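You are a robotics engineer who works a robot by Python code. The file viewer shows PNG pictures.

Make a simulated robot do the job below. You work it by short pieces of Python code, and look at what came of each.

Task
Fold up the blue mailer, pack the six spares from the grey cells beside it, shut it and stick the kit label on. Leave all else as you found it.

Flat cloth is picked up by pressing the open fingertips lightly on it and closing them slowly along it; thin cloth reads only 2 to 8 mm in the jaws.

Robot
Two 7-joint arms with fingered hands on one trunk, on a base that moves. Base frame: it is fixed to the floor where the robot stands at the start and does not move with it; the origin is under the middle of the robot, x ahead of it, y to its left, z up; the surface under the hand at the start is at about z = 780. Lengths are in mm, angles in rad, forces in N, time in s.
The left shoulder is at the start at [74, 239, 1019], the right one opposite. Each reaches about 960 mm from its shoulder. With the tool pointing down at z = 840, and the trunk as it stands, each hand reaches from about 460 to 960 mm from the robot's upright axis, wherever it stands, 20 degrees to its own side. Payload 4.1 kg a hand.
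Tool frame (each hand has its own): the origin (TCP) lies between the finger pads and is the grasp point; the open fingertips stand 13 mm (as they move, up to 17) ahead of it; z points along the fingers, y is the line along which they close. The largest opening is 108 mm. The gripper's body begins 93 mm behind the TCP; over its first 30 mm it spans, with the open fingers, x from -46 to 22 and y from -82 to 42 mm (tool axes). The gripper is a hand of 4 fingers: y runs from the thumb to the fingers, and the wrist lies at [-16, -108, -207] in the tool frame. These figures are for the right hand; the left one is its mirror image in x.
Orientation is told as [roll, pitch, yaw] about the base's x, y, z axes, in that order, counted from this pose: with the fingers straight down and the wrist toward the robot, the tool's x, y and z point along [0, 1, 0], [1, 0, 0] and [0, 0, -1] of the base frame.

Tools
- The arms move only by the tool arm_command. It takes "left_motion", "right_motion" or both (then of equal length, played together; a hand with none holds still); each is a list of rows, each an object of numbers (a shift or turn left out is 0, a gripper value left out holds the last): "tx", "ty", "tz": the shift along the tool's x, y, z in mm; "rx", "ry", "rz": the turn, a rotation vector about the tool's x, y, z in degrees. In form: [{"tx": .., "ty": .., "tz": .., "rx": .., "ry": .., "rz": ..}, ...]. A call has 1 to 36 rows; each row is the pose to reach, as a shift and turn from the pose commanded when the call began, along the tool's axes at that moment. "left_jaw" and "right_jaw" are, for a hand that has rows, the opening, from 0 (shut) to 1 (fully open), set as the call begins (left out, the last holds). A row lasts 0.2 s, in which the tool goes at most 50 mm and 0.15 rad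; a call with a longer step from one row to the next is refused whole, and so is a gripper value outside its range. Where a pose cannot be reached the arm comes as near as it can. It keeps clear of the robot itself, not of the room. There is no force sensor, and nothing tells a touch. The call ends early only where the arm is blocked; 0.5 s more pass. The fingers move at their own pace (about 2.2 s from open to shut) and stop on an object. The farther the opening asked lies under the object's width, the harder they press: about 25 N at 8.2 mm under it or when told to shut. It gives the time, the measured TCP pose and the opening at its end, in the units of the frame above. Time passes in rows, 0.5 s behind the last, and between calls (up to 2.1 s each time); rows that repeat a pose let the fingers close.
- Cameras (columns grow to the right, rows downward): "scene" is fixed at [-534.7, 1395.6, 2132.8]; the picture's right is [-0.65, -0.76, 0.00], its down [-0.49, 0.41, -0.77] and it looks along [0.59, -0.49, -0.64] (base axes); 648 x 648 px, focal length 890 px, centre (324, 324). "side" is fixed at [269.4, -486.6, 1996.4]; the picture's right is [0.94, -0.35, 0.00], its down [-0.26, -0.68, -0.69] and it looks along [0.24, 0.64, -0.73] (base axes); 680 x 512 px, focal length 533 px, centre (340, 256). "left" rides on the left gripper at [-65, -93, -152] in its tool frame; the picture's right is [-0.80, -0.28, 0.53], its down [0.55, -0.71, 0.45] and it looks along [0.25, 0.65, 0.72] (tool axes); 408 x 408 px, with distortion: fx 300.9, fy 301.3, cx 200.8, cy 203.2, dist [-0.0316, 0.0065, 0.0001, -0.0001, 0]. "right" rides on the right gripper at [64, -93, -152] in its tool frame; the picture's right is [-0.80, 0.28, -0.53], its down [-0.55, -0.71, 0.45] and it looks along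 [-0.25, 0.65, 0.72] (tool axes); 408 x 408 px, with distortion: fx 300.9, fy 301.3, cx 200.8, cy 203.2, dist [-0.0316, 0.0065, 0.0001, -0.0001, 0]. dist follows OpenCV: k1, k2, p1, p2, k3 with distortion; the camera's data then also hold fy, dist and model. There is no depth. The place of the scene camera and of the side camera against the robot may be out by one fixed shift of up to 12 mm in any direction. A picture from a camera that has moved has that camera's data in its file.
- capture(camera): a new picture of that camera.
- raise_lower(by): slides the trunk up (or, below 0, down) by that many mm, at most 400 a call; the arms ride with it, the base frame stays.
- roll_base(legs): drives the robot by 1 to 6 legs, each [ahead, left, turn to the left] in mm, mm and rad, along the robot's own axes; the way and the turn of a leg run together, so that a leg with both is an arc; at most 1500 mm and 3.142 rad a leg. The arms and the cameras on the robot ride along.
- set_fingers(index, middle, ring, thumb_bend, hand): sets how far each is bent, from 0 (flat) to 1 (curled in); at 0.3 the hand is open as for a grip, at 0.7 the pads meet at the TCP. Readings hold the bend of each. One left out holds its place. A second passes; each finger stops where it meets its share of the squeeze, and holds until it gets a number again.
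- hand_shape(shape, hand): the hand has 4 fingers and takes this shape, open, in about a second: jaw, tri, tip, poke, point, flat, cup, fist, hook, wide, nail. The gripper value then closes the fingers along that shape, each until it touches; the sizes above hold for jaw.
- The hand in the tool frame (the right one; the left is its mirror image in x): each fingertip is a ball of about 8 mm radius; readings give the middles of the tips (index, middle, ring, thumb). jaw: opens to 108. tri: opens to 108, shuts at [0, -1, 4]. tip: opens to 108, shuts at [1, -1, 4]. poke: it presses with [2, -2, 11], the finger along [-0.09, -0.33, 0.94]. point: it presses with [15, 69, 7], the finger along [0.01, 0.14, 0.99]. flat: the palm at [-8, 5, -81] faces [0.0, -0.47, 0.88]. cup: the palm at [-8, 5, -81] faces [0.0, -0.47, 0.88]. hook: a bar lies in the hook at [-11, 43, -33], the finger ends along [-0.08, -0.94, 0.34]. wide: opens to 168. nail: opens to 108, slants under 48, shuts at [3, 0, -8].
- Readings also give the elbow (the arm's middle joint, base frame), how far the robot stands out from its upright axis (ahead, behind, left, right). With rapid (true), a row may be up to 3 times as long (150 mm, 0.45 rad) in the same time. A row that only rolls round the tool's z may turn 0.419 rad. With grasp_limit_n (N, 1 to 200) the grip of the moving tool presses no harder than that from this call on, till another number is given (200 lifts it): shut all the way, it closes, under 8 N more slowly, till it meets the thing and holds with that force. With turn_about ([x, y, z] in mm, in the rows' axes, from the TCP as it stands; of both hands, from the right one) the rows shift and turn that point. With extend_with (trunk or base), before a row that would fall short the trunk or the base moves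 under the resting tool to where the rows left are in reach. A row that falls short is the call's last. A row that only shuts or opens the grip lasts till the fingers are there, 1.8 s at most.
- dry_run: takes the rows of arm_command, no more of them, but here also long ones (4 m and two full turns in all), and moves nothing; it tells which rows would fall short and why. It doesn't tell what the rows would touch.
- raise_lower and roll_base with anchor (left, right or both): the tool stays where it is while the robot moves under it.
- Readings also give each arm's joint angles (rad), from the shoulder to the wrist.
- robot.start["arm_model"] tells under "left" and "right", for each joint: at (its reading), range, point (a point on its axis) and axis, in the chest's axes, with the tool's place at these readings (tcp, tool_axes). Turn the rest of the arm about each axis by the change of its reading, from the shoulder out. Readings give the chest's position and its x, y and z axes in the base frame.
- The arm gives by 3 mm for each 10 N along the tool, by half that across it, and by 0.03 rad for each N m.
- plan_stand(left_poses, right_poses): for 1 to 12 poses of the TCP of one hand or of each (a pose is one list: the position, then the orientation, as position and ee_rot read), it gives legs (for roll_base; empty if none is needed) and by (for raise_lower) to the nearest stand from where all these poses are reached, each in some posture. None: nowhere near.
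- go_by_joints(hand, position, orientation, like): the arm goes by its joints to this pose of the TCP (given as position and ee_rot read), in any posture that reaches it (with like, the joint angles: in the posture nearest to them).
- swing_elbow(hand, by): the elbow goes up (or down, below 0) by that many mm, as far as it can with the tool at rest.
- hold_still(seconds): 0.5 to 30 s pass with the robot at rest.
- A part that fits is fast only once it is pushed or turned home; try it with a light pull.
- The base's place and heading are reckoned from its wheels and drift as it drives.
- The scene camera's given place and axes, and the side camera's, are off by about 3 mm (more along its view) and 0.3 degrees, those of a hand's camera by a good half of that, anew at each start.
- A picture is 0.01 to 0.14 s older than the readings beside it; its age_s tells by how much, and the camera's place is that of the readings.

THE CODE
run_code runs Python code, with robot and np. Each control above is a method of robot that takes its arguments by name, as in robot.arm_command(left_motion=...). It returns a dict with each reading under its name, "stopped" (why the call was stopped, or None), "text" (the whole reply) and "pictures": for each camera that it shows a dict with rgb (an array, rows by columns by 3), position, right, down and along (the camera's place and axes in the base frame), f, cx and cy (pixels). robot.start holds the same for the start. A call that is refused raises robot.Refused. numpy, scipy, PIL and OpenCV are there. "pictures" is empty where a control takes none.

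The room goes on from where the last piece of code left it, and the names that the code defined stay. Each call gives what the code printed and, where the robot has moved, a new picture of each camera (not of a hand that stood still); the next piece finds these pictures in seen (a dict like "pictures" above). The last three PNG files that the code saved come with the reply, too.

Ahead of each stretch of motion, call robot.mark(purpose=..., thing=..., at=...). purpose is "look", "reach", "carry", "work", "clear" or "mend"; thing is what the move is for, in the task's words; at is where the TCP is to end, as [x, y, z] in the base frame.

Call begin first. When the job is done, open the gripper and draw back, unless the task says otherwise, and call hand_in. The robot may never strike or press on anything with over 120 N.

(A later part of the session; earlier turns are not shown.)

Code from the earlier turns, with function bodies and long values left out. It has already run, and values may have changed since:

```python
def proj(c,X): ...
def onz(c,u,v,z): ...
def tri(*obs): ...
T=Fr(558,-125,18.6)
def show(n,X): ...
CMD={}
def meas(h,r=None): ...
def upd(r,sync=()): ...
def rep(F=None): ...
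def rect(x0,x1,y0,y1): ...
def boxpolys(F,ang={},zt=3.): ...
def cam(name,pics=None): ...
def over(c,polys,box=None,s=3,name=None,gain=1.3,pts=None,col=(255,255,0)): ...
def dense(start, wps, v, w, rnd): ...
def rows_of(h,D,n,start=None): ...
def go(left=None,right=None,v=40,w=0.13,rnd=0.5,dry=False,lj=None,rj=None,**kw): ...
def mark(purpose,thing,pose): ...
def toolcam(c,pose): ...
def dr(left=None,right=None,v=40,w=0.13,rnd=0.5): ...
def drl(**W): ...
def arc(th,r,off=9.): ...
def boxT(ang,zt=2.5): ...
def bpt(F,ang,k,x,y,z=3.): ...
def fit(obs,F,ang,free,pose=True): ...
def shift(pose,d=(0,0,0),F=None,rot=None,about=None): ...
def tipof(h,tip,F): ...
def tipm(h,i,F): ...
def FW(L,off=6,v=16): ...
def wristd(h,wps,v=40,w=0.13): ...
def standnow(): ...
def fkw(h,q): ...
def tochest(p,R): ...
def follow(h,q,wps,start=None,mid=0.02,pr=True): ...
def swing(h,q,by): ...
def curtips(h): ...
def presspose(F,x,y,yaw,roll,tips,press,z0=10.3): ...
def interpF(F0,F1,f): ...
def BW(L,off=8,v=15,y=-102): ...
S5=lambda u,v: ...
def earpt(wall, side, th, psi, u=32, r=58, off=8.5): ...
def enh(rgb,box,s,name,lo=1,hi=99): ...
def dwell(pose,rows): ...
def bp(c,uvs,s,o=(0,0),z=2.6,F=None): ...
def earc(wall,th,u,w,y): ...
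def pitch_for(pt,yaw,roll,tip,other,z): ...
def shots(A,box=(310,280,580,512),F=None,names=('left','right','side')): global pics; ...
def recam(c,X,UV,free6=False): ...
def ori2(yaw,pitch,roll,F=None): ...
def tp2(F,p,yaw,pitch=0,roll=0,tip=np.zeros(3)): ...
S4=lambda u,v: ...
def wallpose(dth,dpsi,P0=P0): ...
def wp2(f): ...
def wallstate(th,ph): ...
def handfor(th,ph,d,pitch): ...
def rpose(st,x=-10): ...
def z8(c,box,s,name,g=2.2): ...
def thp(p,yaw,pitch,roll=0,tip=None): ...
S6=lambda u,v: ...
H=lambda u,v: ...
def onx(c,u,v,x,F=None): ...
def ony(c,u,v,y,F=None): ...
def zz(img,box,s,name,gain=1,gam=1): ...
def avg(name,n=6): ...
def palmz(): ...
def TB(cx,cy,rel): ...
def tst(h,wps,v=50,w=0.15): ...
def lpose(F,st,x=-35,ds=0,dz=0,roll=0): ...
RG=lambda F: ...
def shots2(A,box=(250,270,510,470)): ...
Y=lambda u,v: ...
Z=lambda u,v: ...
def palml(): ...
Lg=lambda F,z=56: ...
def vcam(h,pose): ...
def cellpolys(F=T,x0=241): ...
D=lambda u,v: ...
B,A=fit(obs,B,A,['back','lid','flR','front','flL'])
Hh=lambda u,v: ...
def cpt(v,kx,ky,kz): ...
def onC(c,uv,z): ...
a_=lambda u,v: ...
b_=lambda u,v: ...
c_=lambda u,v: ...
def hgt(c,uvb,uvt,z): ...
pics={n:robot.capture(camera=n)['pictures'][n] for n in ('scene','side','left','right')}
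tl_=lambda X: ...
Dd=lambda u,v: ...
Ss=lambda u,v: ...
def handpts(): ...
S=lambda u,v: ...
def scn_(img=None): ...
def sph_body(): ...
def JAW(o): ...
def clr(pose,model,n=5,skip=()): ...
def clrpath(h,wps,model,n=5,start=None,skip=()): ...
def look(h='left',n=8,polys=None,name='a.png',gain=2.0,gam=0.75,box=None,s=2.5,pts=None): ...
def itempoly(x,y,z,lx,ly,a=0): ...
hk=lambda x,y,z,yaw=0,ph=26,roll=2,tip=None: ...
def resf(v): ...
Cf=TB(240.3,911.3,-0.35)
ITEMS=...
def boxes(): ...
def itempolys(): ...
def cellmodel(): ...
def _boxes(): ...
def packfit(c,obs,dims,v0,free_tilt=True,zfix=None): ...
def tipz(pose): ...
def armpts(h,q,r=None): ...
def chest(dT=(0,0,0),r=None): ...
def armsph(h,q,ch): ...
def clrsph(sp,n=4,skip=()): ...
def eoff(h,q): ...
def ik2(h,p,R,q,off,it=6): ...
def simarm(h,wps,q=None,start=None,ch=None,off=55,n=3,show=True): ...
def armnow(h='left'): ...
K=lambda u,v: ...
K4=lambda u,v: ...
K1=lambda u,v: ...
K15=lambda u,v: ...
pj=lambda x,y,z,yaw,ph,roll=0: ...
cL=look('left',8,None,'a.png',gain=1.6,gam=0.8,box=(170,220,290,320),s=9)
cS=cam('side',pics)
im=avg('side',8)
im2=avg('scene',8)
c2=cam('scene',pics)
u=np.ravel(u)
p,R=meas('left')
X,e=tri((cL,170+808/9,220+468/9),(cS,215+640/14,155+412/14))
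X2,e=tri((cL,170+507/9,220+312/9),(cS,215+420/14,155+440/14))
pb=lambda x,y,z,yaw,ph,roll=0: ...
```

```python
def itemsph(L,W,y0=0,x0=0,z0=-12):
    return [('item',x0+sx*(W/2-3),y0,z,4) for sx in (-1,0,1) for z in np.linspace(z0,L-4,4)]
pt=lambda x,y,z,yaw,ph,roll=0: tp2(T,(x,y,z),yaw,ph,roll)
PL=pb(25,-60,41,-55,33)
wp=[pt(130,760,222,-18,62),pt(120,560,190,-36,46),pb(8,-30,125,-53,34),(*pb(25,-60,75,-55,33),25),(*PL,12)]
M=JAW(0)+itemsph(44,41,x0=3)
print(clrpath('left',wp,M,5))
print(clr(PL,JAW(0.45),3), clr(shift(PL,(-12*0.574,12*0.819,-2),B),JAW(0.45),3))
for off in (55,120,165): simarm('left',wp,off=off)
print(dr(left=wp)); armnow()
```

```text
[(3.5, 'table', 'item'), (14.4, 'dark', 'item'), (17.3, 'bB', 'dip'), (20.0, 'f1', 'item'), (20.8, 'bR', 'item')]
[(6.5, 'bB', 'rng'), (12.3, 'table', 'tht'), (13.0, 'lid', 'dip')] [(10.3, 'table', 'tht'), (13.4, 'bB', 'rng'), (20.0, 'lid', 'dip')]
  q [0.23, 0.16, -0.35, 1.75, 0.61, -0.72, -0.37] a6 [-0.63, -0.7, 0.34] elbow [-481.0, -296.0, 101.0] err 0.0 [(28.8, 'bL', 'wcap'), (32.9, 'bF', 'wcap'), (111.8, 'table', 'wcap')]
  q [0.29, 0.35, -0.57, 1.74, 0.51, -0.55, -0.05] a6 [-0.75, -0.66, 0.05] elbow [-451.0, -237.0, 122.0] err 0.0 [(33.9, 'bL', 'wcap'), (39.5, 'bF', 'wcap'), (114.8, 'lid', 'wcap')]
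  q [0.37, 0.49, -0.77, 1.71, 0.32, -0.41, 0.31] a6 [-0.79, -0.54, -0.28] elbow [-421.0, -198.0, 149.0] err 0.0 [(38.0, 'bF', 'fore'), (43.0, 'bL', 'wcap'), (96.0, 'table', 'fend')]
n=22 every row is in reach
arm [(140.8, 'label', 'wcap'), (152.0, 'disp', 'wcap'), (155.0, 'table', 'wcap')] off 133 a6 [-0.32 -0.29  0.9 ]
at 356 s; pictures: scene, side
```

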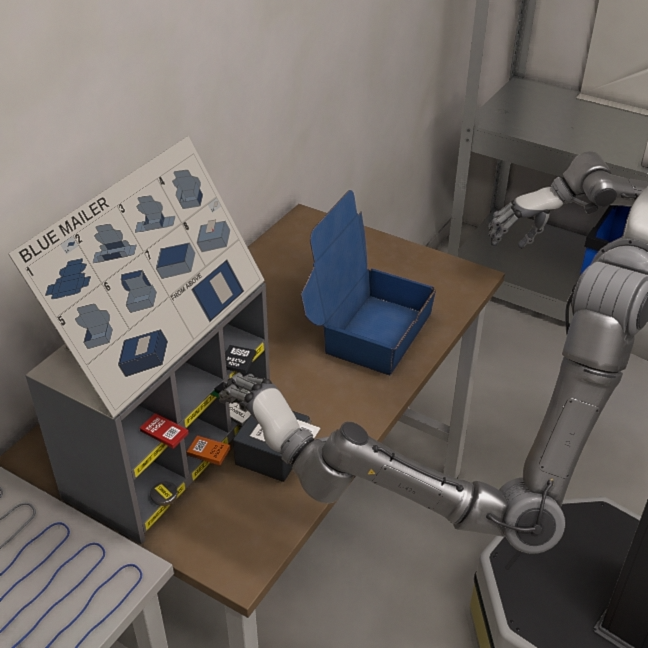

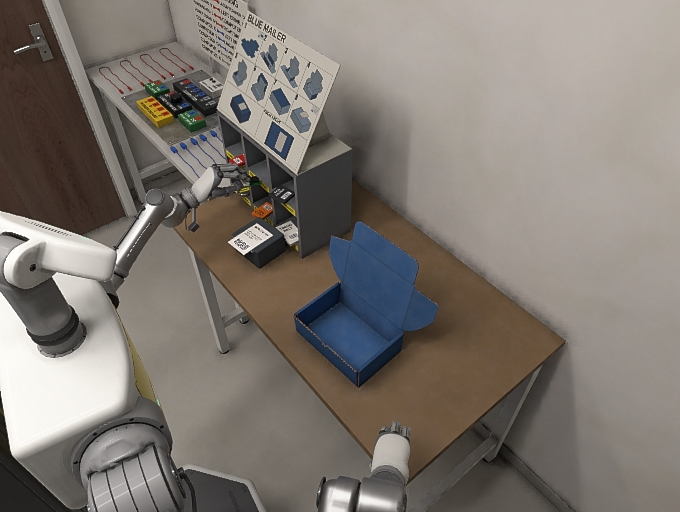

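```python
wp=[pt(125,790,222,-16,63),pt(118,560,190,-36,46),pb(8,-30,125,-53,34),(*pb(24,-59,75,-55,33),25),(*pb(24,-59,41,-55,33),12)]
print(clrpath('left',wp,M,4))
mark('carry','circuit board spare into the mailer',wp[-1])
r=go(left=wp,v=42); rep(B); armnow()
cL=look('left',4,boxpolys(B,A),'a.png',gain=1.3,gam=0.85)
```

```text
[(3.5, 'table', 'item'), (18.3, 'bB', 'dip'), (20.1, 'f1', 'item'), (21.2, 'dark', 'item')]
t 360.5 stopped None base [-7.5, 71.6, 0.173] chest z 1242.6
left tcp [ 25.  -59.2  42.4] err [ 1.  -0.2  1.4] [0.1 0.1 0. ] gap 6.3 bend [0.69, 0.68, 0.71, 0.67] 
   tips [[22.8, -72.1, 44.1], [38.6, -62.6, 44.7], [49.9, -45.8, 44.0], [19.6, -51.8, 33.2]] 
   q [0.239, 0.225, -0.431, 1.768, 0.571, -0.667, -0.257]
right tcp [-216.8 -323.   120.4] err [-0.1 -0.7 -1.3] [0. 0. 0.] gap 54.9 bend [0.34, 0.36, 0.33, 0.42] 
   tips [[-172.2, -287.3, 128.4], [-166.7, -302.1, 127.3], [-154.2, -317.0, 132.4], [-226.3, -328.5, 114.3]] 
   q [-0.012, 0.99, -0.302, 2.375, 0.897, -0.932, 0.065]
arm [(33.4, 'bL', 'wcap'), (36.6, 'bF', 'wcap'), (116.4, 'table', 'wcap')] off 79 a6 [-0.68 -0.69  0.24]
at 360 s; pictures: scene, left, side, a.png
```

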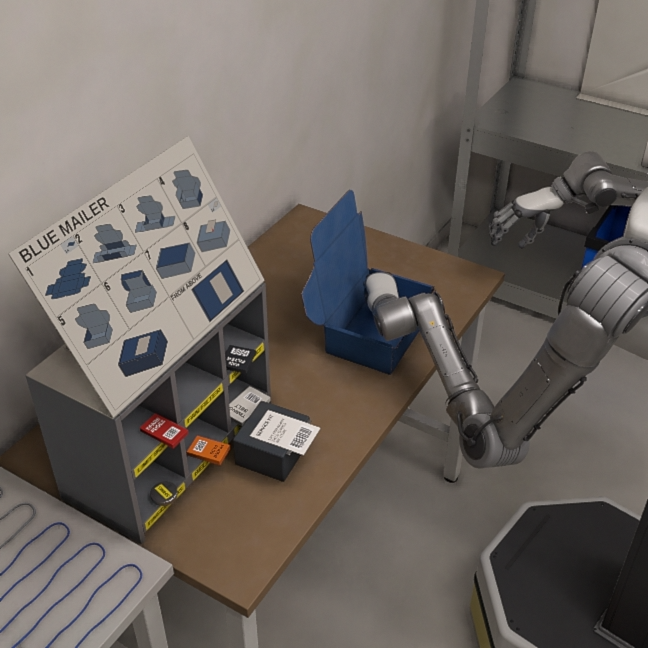

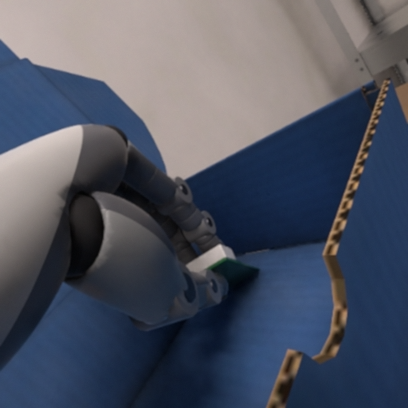

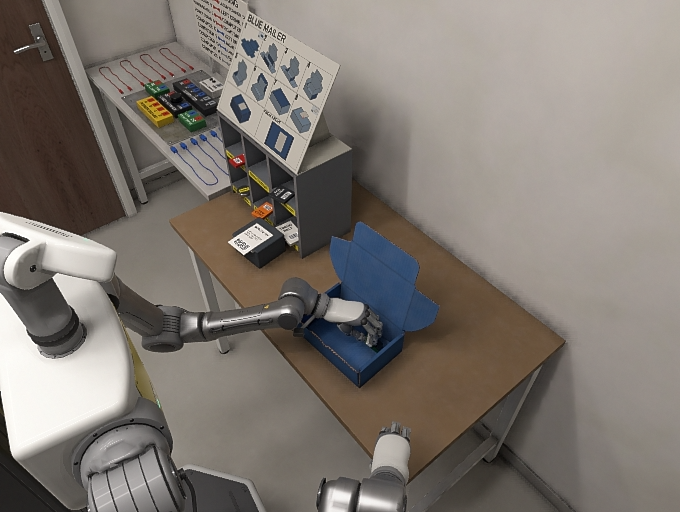

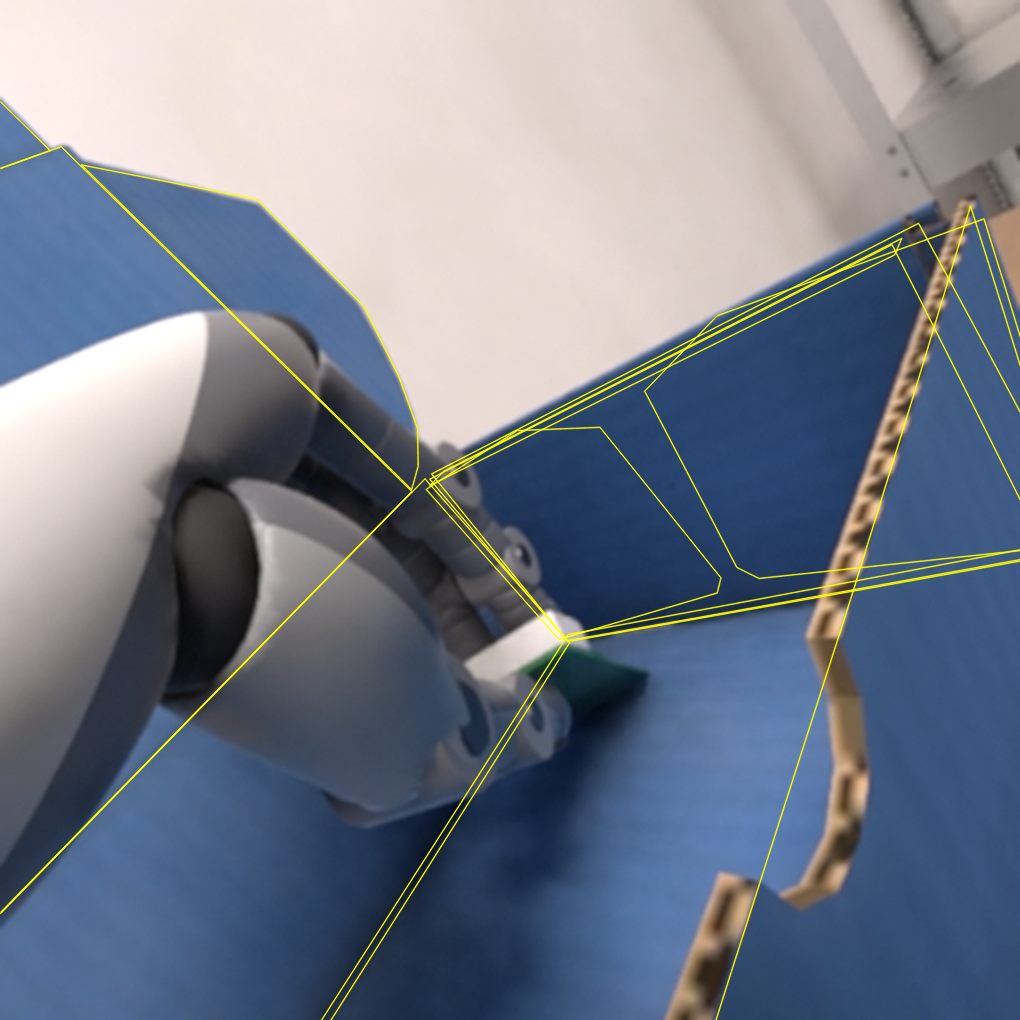

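```python
def relwps(x,y,z,yaw,ph,back=20,down=4,up=128):
    d=np.array([np.cos(np.radians(yaw)),np.sin(np.radians(yaw))])
    a=np.array([x,y])-back*d; b=a-8*d
    return [(*pb(a[0],a[1],z-down,yaw,ph),back/5),(*pb(b[0],b[1],z+25,yaw,ph),18),pb(b[0]-10*d[0],b[1]-10*d[1],up,yaw+2,ph+2)]
wp=relwps(24,-59,41,-55,33)+[pt(118,560,190,-32,50),pt(150,730,200,-10,67),pj(-55,-115,198,-6,70)]
print(clrpath('left',wp,JAW(0.42),6))
for off in (55,120,165): simarm('left',wp,off=off)
print(dr(left=wp))
G=pj(-10,-115,197,-6,70); print(clr(G,JAW(0.3),4,skip=('dark',)),clr(G,JAW(0.09),4,skip=('dark',)))
```

```text
[(8.3, 'bB', 'rng'), (10.0, 'table', 'tht'), (14.8, 'lid', 'dip'), (16.0, 'bR', 'idx'), (18.0, 'bL', 'hous'), (19.0, 'bF', 'hous')]
  q [-0.03, 0.2, 0.64, 1.98, 1.49, -0.52, -1.08] a6 [-0.31, -0.44, 0.84] elbow [-580.0, -232.0, 92.0] err 0.0 [(26.6, 'bL', 'wcap'), (28.3, 'bF', 'wcap'), (93.6, 'label', 'wcap')]
  q [-0.13, 0.36, 0.48, 1.97, 1.59, -0.29, -1.06] a6 [-0.31, -0.46, 0.84] elbow [-609.0, -172.0, 111.0] err 0.0 [(32.4, 'bL', 'wcap'), (34.8, 'bF', 'wcap'), (92.1, 'label', 'wcap')]
  q [-0.19, 0.53, 0.17, 1.87, 0.53, 0.13, 0.03] a6 [-0.1, -1.0, -0.03] elbow [-620.0, -123.0, 137.0] err 0.0 [(39.5, 'bF', 'fore'), (41.1, 'bL', 'wcap'), (96.9, 'table', 'fend')]
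n=23 every row is in reach
[(5.1, 'f1', 'tht'), (6.0, 'wMR', 'rng'), (58.2, 'top', 'pip'), (61.8, 'label', 'hous')] [(1.4, 'f1', 'tht'), (5.8, 'wMR', 'rng'), (61.8, 'label', 'hous'), (65.9, 'top', 'pip')]
at 360 s; pictures: scene, side
```

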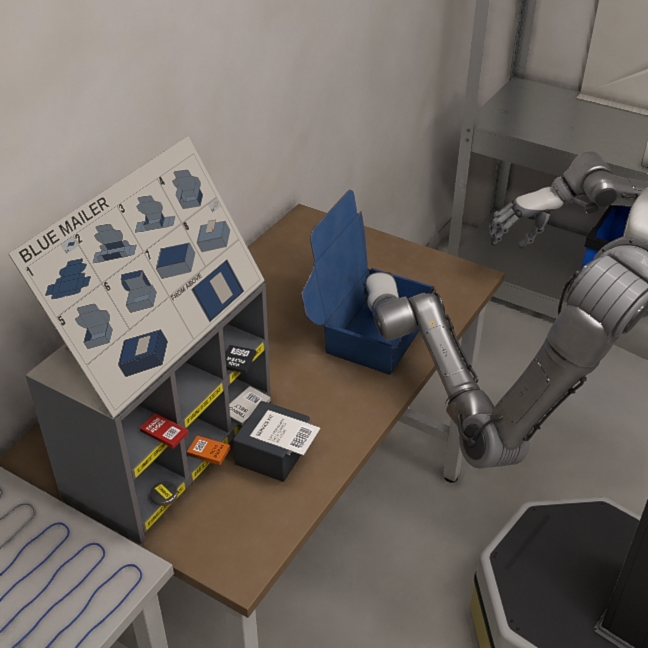

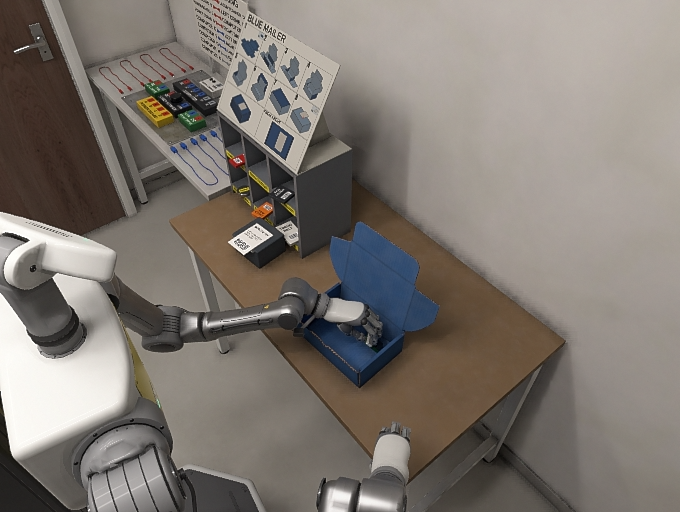

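```python
w1=relwps(24,-59,41,-55,33)
mark('clear','circuit board spare',w1[-1]); r=go(left=w1,lj=0.42); print(r['left_finger_gap'],r['stopped'])
c1=dict(robot.capture(camera='left')['pictures']['left']); over(c1,None,None,2.0,'b.png')
w2=[pt(118,560,190,-32,50),pt(150,730,200,-12,67),pj(-55,-116,198,-8,70)]
mark('reach','fan filter spare',pj(-10,-116,197,-8,70)); r=go(left=w2,v=45,lj=0.3); rep(Cf); armnow()
cL=look('left',8,cellmodel()+itempolys(),'a.png',gain=2.0)
```

```text
43.9 None
t 368.7 stopped None base [-7.5, 71.5, 0.173] chest z 1243.1
left tcp [ -53.2 -113.8  200.8] err [1.8 2.2 2.8] [-0.1  0.3  0.1] gap 32.9 bend [0.58, 0.58, 0.58, 0.57] 
   tips [[-42.4, -124.8, 221.6], [-40.4, -105.4, 220.4], [-41.8, -86.8, 223.5], [-59.3, -111.8, 177.2]] 
   q [-0.211, 0.609, 0.147, 1.913, 0.826, 0.136, -0.188]
right tcp [-267.3 -879.5  121.6] err [ 1.5 -0.6 -0.1] [0. 0. 0.] gap 54.9 bend [0.34, 0.36, 0.33, 0.42] 
   tips [[-226.3, -839.8, 129.6], [-219.4, -854.1, 128.5], [-205.6, -867.8, 133.6], [-276.3, -885.8, 115.5]] 
   q [-0.012, 0.988, -0.304, 2.374, 0.897, -0.932, 0.065]
arm [(101.5, 'label', 'wcap'), (122.7, 'disp', 'wcap'), (133.5, 'table', 'wcap')] off 187 a6 [-0.19 -0.96  0.18]
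Traceback (most recent call last):
  File "code243", line 7, in <module>
    cL=look('left',8,cellmodel()+itempolys(),'a.png',gain=2.0)
                     ~~~~~~~~~~~^~~~~~~~~~~~
TypeError: unsupported operand type(s) for +: 'dict' and 'dict'
at 369 s; pictures: scene, left, side, b.png
```

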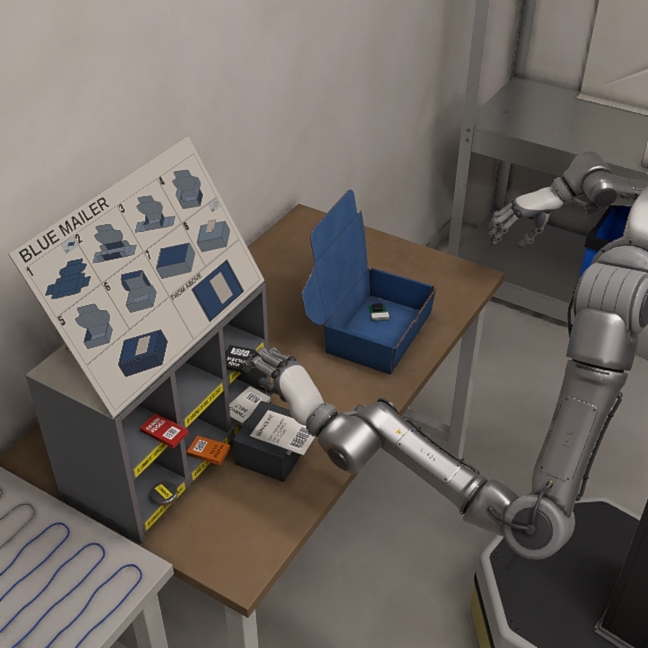

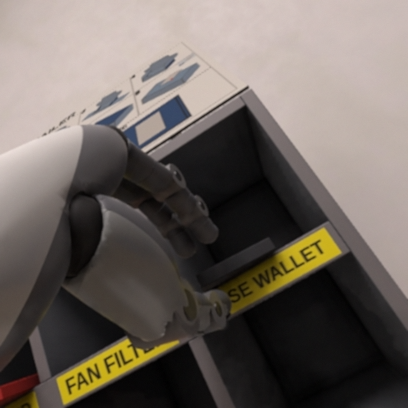

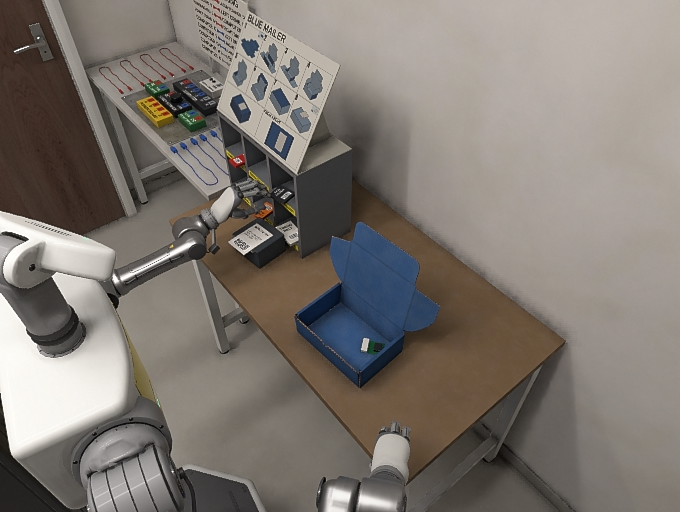

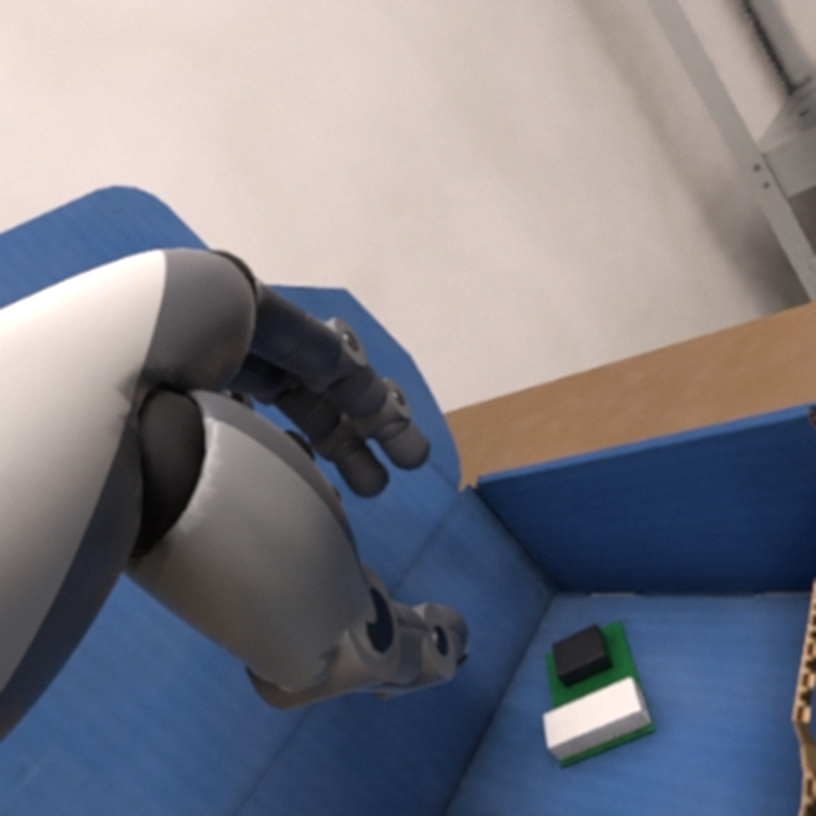

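```python
cL=look('left',8,{**cellmodel(),**itempolys()},'a.png',gain=2.2)
rr=robot.capture(camera='left'); print(rr.keys()); print(rr['text'][:600])
print(Cf.l(cL['position']))
```

```text
dict_keys(['stopped', 'text', 'taken', 'pictures'])
taken
[-234.04662029 -154.20920113  165.7       ]
at 369 s; pictures: a.png
```

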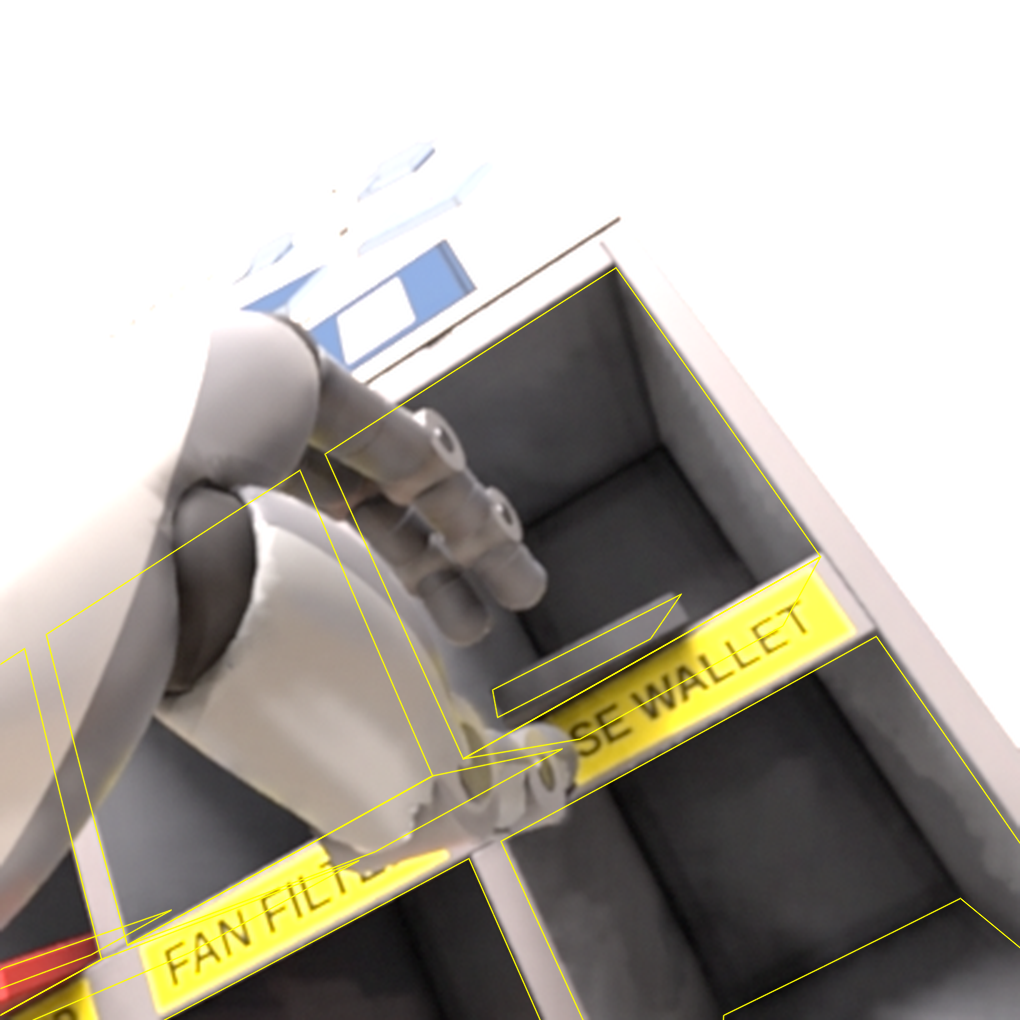

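```python
G=pj(-11.5,-116.5,196.5,-8,70)
r=go(left=[(*G,16)]); p,R=meas('left'); e=Cf.l(p)-Cf.l(G[0]); print(e)
tgt=np.array([-9.3,-115.5,197.2])-e
G2=pj(*tgt,-8,70); print(tgt)
assert np.abs(e).max()<4
r=go(left=[(*G2,max(np.linalg.norm(G2[0]-G[0]),0.01)/1.5),dwell(G2,3)],lj=0,grasp_limit_n=12,rnd=0); rep(Cf)
cL=look('left',8,None,'a.png',gain=2.2,box=(150,190,310,340),s=6)
```

```text
[-0.7662021  -1.22775234 -0.4       ]
[  -8.5337979  -114.27224766  197.6       ]
t 371.8 stopped None base [-7.6, 71.5, 0.173] chest z 1243.8
left tcp [ -10.4 -113.4  196.9] err [-1.9  0.9 -0.7] [-0.1  0.4  0.1] gap 4.4 bend [0.65, 0.66, 0.69, 0.7] 
   tips [[-2.4, -124.0, 206.7], [-1.8, -104.0, 208.5], [-2.8, -85.9, 203.8], [-10.8, -113.4, 183.4]] 
   q [-0.101, 0.628, 0.11, 1.803, 0.827, 0.14, -0.187]
right tcp [-267.8 -879.4  121.7] err [ 1.1 -0.6  0. ] [0. 0. 0.] gap 54.9 bend [0.34, 0.36, 0.33, 0.42] 
   tips [[-226.7, -839.8, 129.7], [-219.8, -854.0, 128.6], [-206.0, -867.7, 133.7], [-276.7, -885.8, 115.6]] 
   q [-0.01, 0.988, -0.304, 2.374, 0.897, -0.932, 0.065]
at 372 s; pictures: scene, left, side, a.png
```

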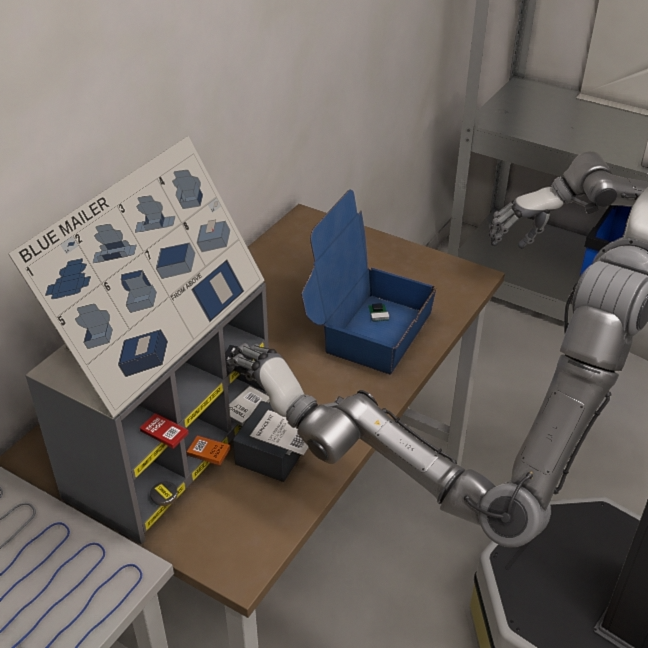

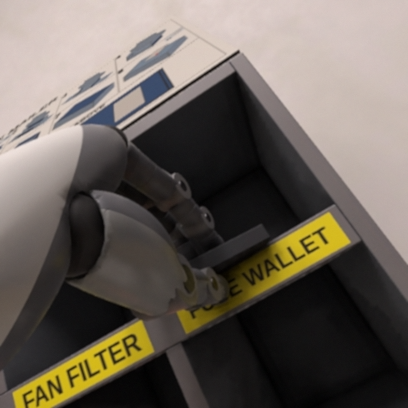

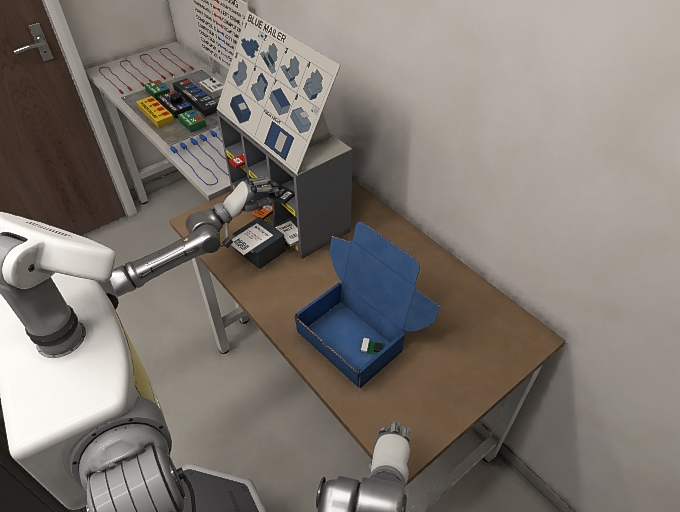

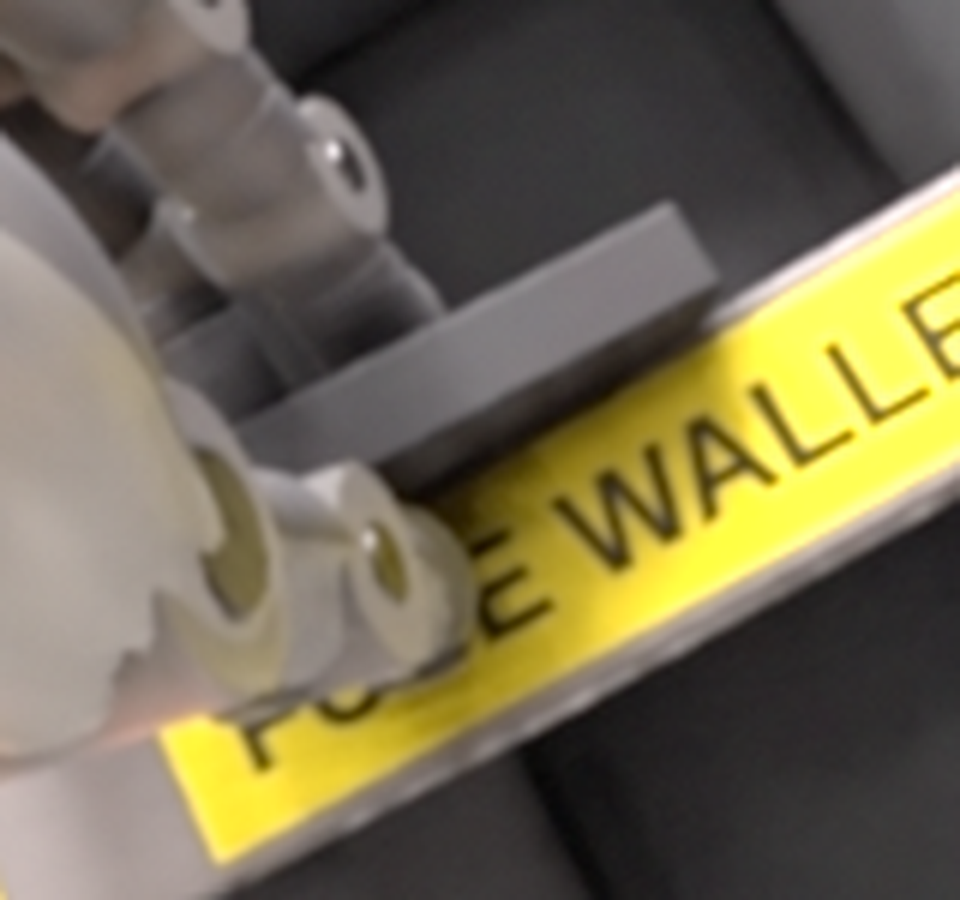

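```python
ITEMS.pop('dark',None)
M=JAW(0)+itemsph(50,66,x0=-5,z0=-18)
x,y,z=Cf.l(CMD['left'][0])
sx,sy,syaw=-20,-60,-76
wp=[(*pj(x-4,y,z+11,-8,70),7),(*pj(-62,y-4,222,-10,68),22),pt(135,620,205,-40,52),pb(sx-8,sy+35,128,syaw+3,33)]
dn=[(*pb(sx,sy,78,syaw,32),25),(*pb(sx,sy,46,syaw,32),12)]
print(clrpath('left',wp+dn,M,6))
print(clrpath('left',relwps(sx,sy,46,syaw,32),JAW(0.42),4,start=dn[-1][:2]))
for off in (55,120,190): simarm('left',wp+dn,off=off)
print(dr(left=wp+dn))
```

```text
[(-14.1, 'f1', 'item'), (3.0, 'table', 'item'), (5.0, 'wMR', 'rng'), (14.9, 'bR', 'item'), (17.7, 'bF', 'item'), (28.8, 'bL', 'hous')]
[(12.5, 'bF', 'thm'), (13.6, 'bR', 'idx'), (15.4, 'table', 'tht'), (25.4, 'bL', 'hous')]
  q [0.29, 0.16, -0.07, 1.39, -1.87, 1.05, 1.9] a6 [0.19, 0.43, -0.88] elbow [-457.0, -293.0, 111.0] err 0.0 [(12.1, 'bL', 'fore'), (17.3, 'label', 'fend'), (24.9, 'bF', 'fore')]
  q [0.33, 0.36, -0.35, 1.38, -1.64, 0.82, 1.95] a6 [0.24, 0.44, -0.87] elbow [-431.0, -232.0, 133.0] err 0.0 [(12.9, 'bL', 'fore'), (31.6, 'bF', 'fore'), (36.3, 'label', 'fend')]
  q [0.47, 0.6, -0.77, 1.4, -1.24, 0.49, 1.89] a6 [0.18, 0.42, -0.89] elbow [-383.0, -170.0, 188.0] err 0.0 [(11.9, 'bL', 'fore'), (28.0, 'bF', 'fore'), (60.5, 'table', 'fend')]
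n=24 every row is in reach
at 372 s; pictures: scene, side
```

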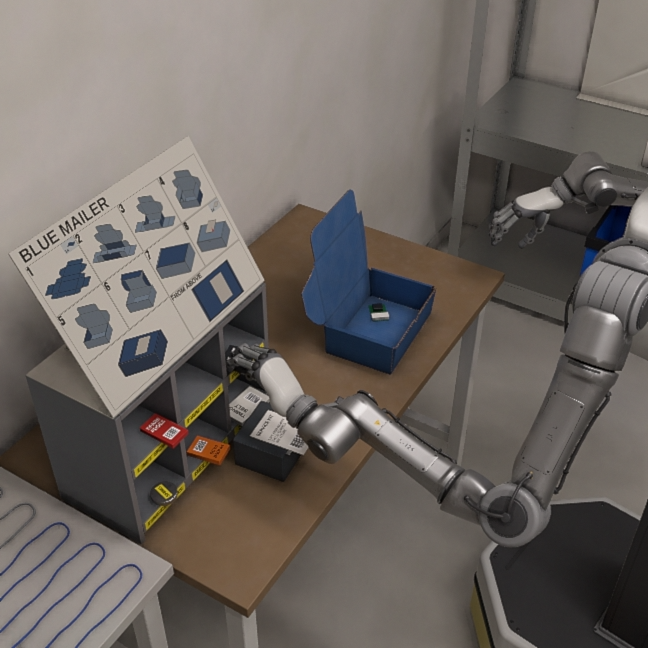

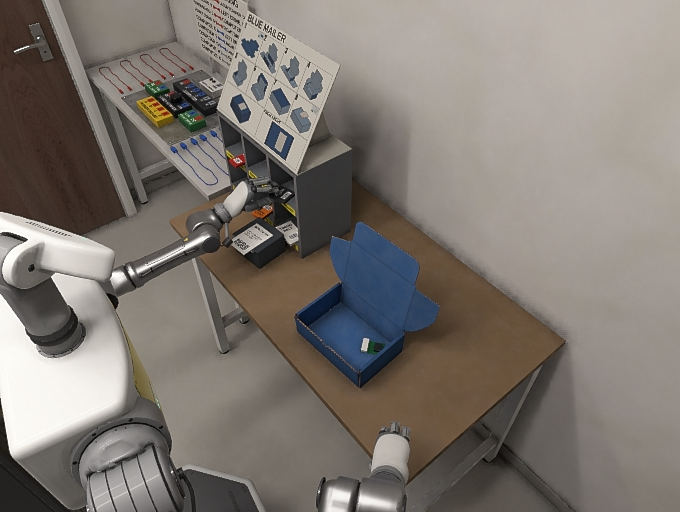

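```python
wp=[(*pj(x-4,y,z+11,-8,70),7),(*pj(-60,y-2,226,-8,63),22),pt(150,740,232,-13,50),pt(125,590,205,-38,40),pb(sx-8,sy+35,128,syaw+3,33)]
print(clrpath('left',wp+dn,M,6))
for off in (55,120,150,187): simarm('left',wp+dn,off=off)
print(dr(left=wp+dn))
```

```text
[(-14.1, 'f1', 'item'), (3.0, 'table', 'item'), (5.0, 'wMR', 'rng'), (14.9, 'bR', 'item'), (17.7, 'bF', 'item'), (28.8, 'bL', 'hous')]
  q [0.29, 0.16, -0.07, 1.39, -1.87, 1.05, 1.9] a6 [0.19, 0.43, -0.88] elbow [-457.0, -293.0, 111.0] err 0.0 [(12.1, 'bL', 'fore'), (17.5, 'label', 'fend'), (24.9, 'bF', 'fore')]
  q [0.33, 0.36, -0.34, 1.38, -1.64, 0.82, 1.95] a6 [0.24, 0.44, -0.87] elbow [-431.0, -232.0, 133.0] err 0.0 [(12.9, 'bL', 'fore'), (31.6, 'bF', 'fore'), (36.4, 'label', 'fend')]
  q [0.38, 0.46, -0.5, 1.38, -1.51, 0.69, 1.95] a6 [0.24, 0.44, -0.87] elbow [-414.0, -205.0, 152.0] err 0.0 [(12.9, 'bL', 'fore'), (31.7, 'bF', 'fore'), (60.7, 'table', 'fend')]
  q [0.42, 0.58, -0.7, 1.79, 1.18, -0.55, -0.5] a6 [-0.77, -0.45, 0.44] elbow [-400.0, -170.0, 176.0] err 0.0 [(37.7, 'bL', 'wcap'), (50.7, 'bF', 'wcap'), (65.4, 'label', 'wcap')]
n=24 every row is in reach
at 372 s; pictures: scene, side
```

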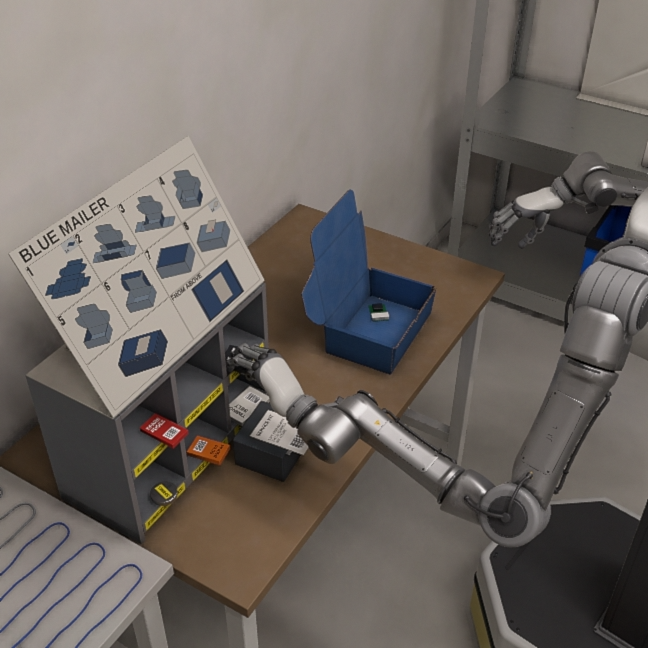

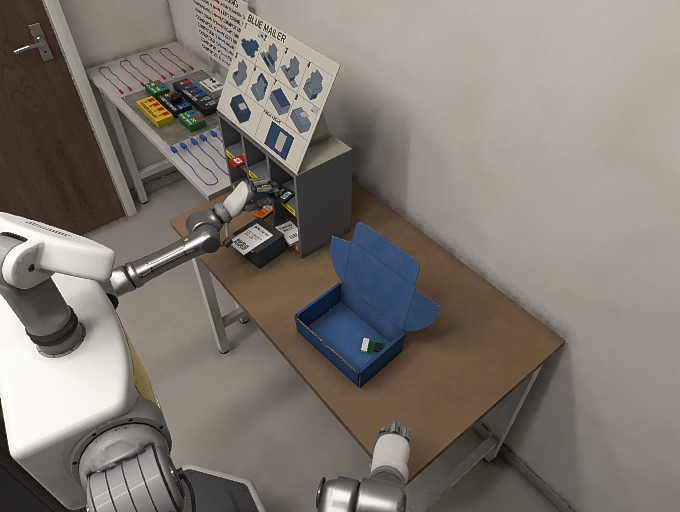

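```python
mark('carry','fan filter spare into the mailer',dn[-1])
r=go(left=wp,v=42); rep(B); armnow()
cL=look('left',8,None,'a.png',gain=1.5,gam=0.8)
im=avg('side',8); zz(im,(290,270,410,390),8,'b.png',1.3,0.8)
```

```text
t 376.8 stopped None base [-7.5, 71.5, 0.173] chest z 1243.8
left tcp [-26.  -21.5 127.6] err [ 2.   3.5 -0.4] [-0.1 -0.1  0.1] gap 5.2 bend [0.68, 0.67, 0.71, 0.7] 
   tips [[-31.3, -34.7, 129.7], [-14.1, -30.1, 131.4], [1.7, -17.6, 132.2], [-28.3, -15.4, 118.9]] 
   q [0.307, 0.557, -0.452, 2.04, 1.056, -0.798, -0.351]
right tcp [-216.7 -321.5  121.4] err [ 0.   0.8 -0.3] [0. 0. 0.] gap 54.9 bend [0.34, 0.36, 0.33, 0.42] 
   tips [[-172.1, -285.8, 129.4], [-166.6, -300.6, 128.3], [-154.1, -315.5, 133.4], [-226.2, -327.0, 115.3]] 
   q [-0.014, 0.99, -0.302, 2.377, 0.895, -0.932, 0.065]
arm [(109.8, 'lid', 'wcap'), (129.9, 'bL', 'wcap'), (133.3, 'bF', 'wcap')] off 177 a6 [-0.82 -0.47  0.32]
at 377 s; pictures: scene, left, side, a.png, b.png
```

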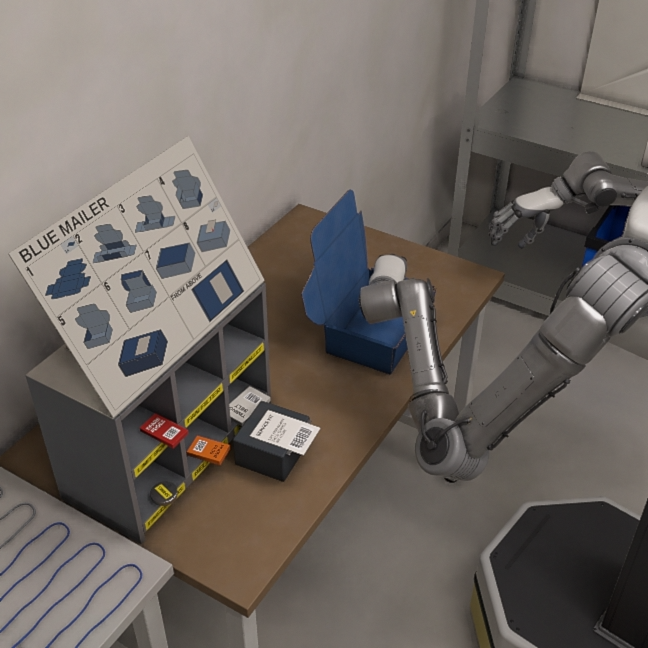

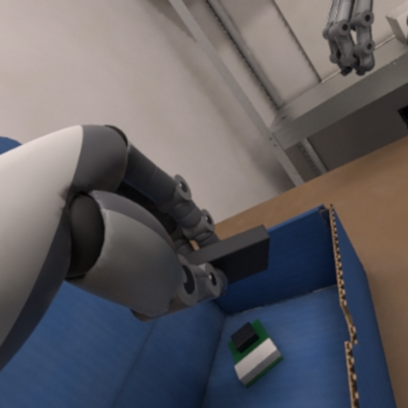

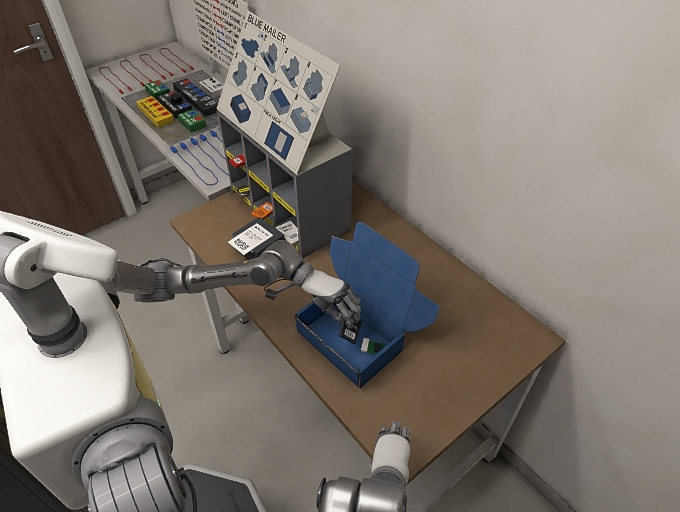

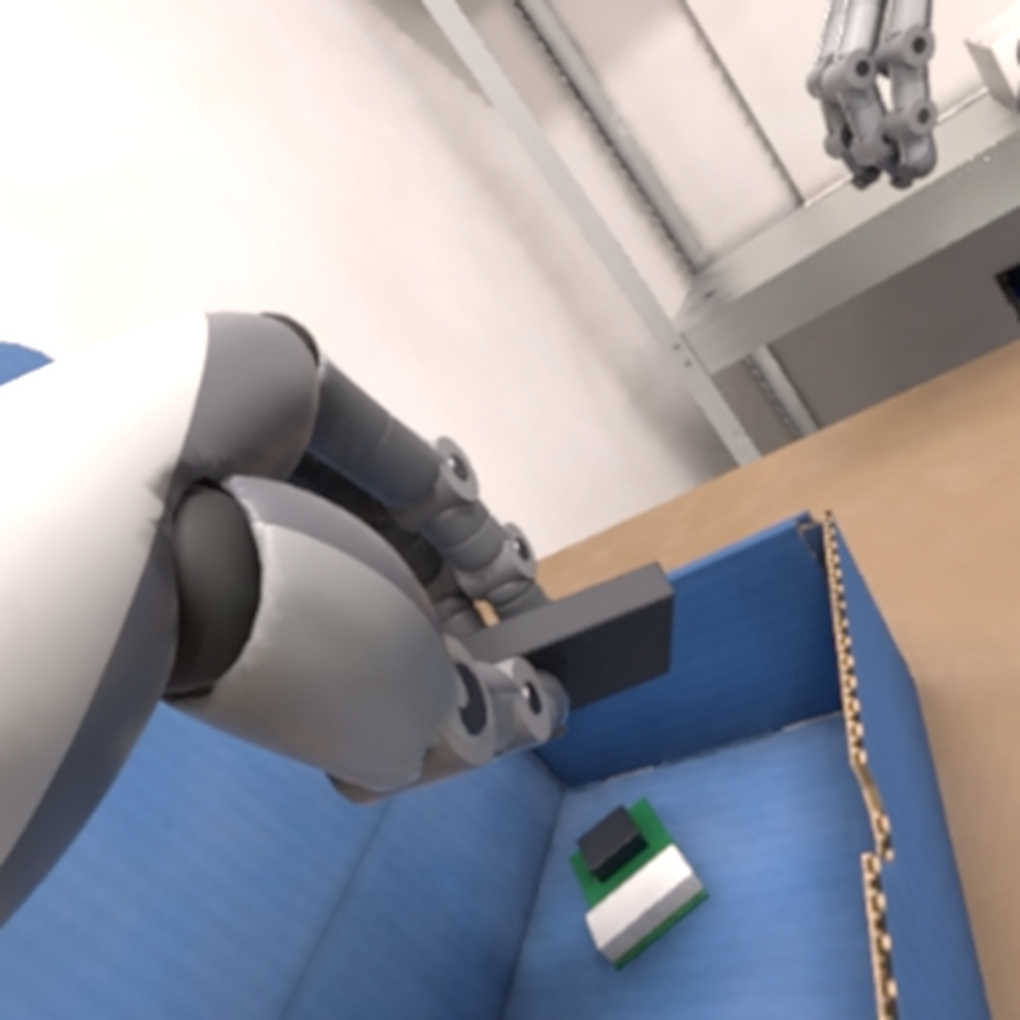

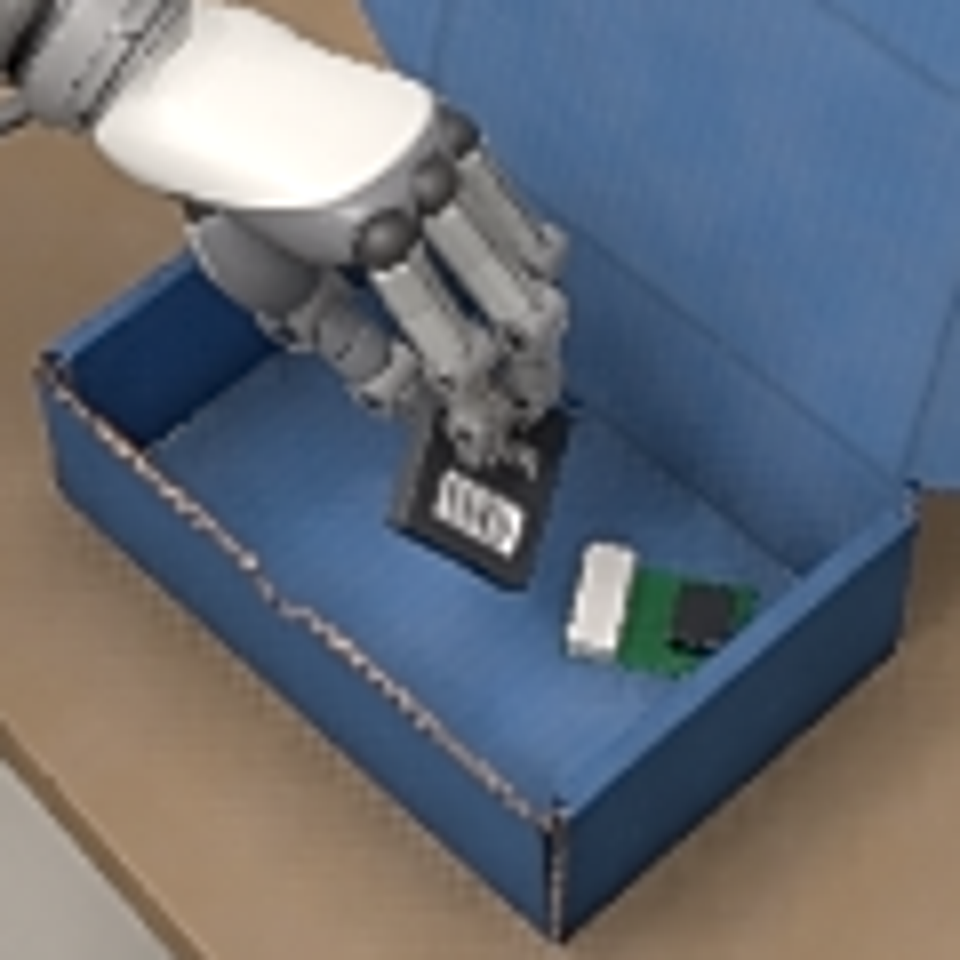

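```python
p,R=meas('left'); cS=cam('side',pics)
for a,b in (((675,597),(388,520)),((668,672),(517,588))):
    X,e=tri((cL,a[0]/2.5,a[1]/2.5),(cS,290+b[0]/8,270+b[1]/8)); print(B.l(X),R.T@(X-p),e)
for uv in ((570,858),(645,798),(708,895),(618,970)): print(B.l(onz(cL,uv[0]/2.5,uv[1]/2.5,784)).round())
```

```text
[-66.88736992 -29.77845636 122.63348426] [-41.53515784  -6.0860287    1.87669792] [array([ 0.5, -0. ]), array([ 0. , -0.1])]
[-37.34881465 -57.78159489  84.5342731 ] [-21.57261206   2.75903243  53.17497827] [array([ 0.2, -0. ]), array([-0., -0.])]
[ 62. -75.   4.]
[ 29. -96.   4.]
[ -3. -47.   4.]
[ 29. -25.   4.]
at 377 s; pictures: none, as the robot has not moved
```

```python
def zrel(y,z,ph,floor=3.2): return floor-y*np.sin(np.radians(ph))+z*np.cos(np.radians(ph))
for sx,sy,syaw,ph in ((27,12,-76,32),(27,10,-70,26),(28,8,-60,26),(28,8,-60,30),(28,8,-50,28),(-28,-56,-76,32),(-26,-56,-80,34)):
    z=zrel(2.8,53.2,ph); P=pb(sx,sy,z,syaw,ph)
    print((sx,sy,syaw,ph),round(z,1),clr(P,JAW(0.05),2),clrpath('left',relwps(sx,sy,z,syaw,ph,back=20),JAW(0.42),2,start=P))
```

```text
(27, 12, -76, 32) 46.8 [(12.1, 'bB', 'dip'), (13.8, 'bL', 'thm')] [(-7.7, 'bL', 'thm'), (8.5, 'bB', 'dip')]
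(27, 10, -70, 26) 49.8 [(11.3, 'bB', 'dip'), (15.7, 'lid', 'pip')] [(5.9, 'bB', 'dip'), (6.6, 'bL', 'thm')]
(28, 8, -60, 26) 49.8 [(10.7, 'bB', 'dip'), (14.9, 'lid', 'pip')] [(2.9, 'bB', 'dip'), (8.8, 'lid', 'dip')]
(28, 8, -60, 30) 47.9 [(11.7, 'bB', 'dip'), (16.6, 'lid', 'pip')] [(4.1, 'bB', 'dip'), (9.2, 'bL', 'thm')]
(28, 8, -50, 28) 48.9 [(12.7, 'bB', 'dip'), (17.1, 'lid', 'pip')] [(2.7, 'bB', 'dip'), (8.7, 'lid', 'dip')]
(-28, -56, -76, 32) 46.8 [(11.0, 'bF', 'thm'), (29.4, 'bL', 'hous')] [(4.8, 'bF', 'thm'), (16.3, 'table', 'tht')]
(-26, -56, -80, 34) 45.7 [(16.6, 'bF', 'thm'), (22.4, 'bL', 'hous')] [(12.4, 'bF', 'thm'), (14.3, 'table', 'tht')]
at 377 s; pictures: none, as the robot has not moved
```

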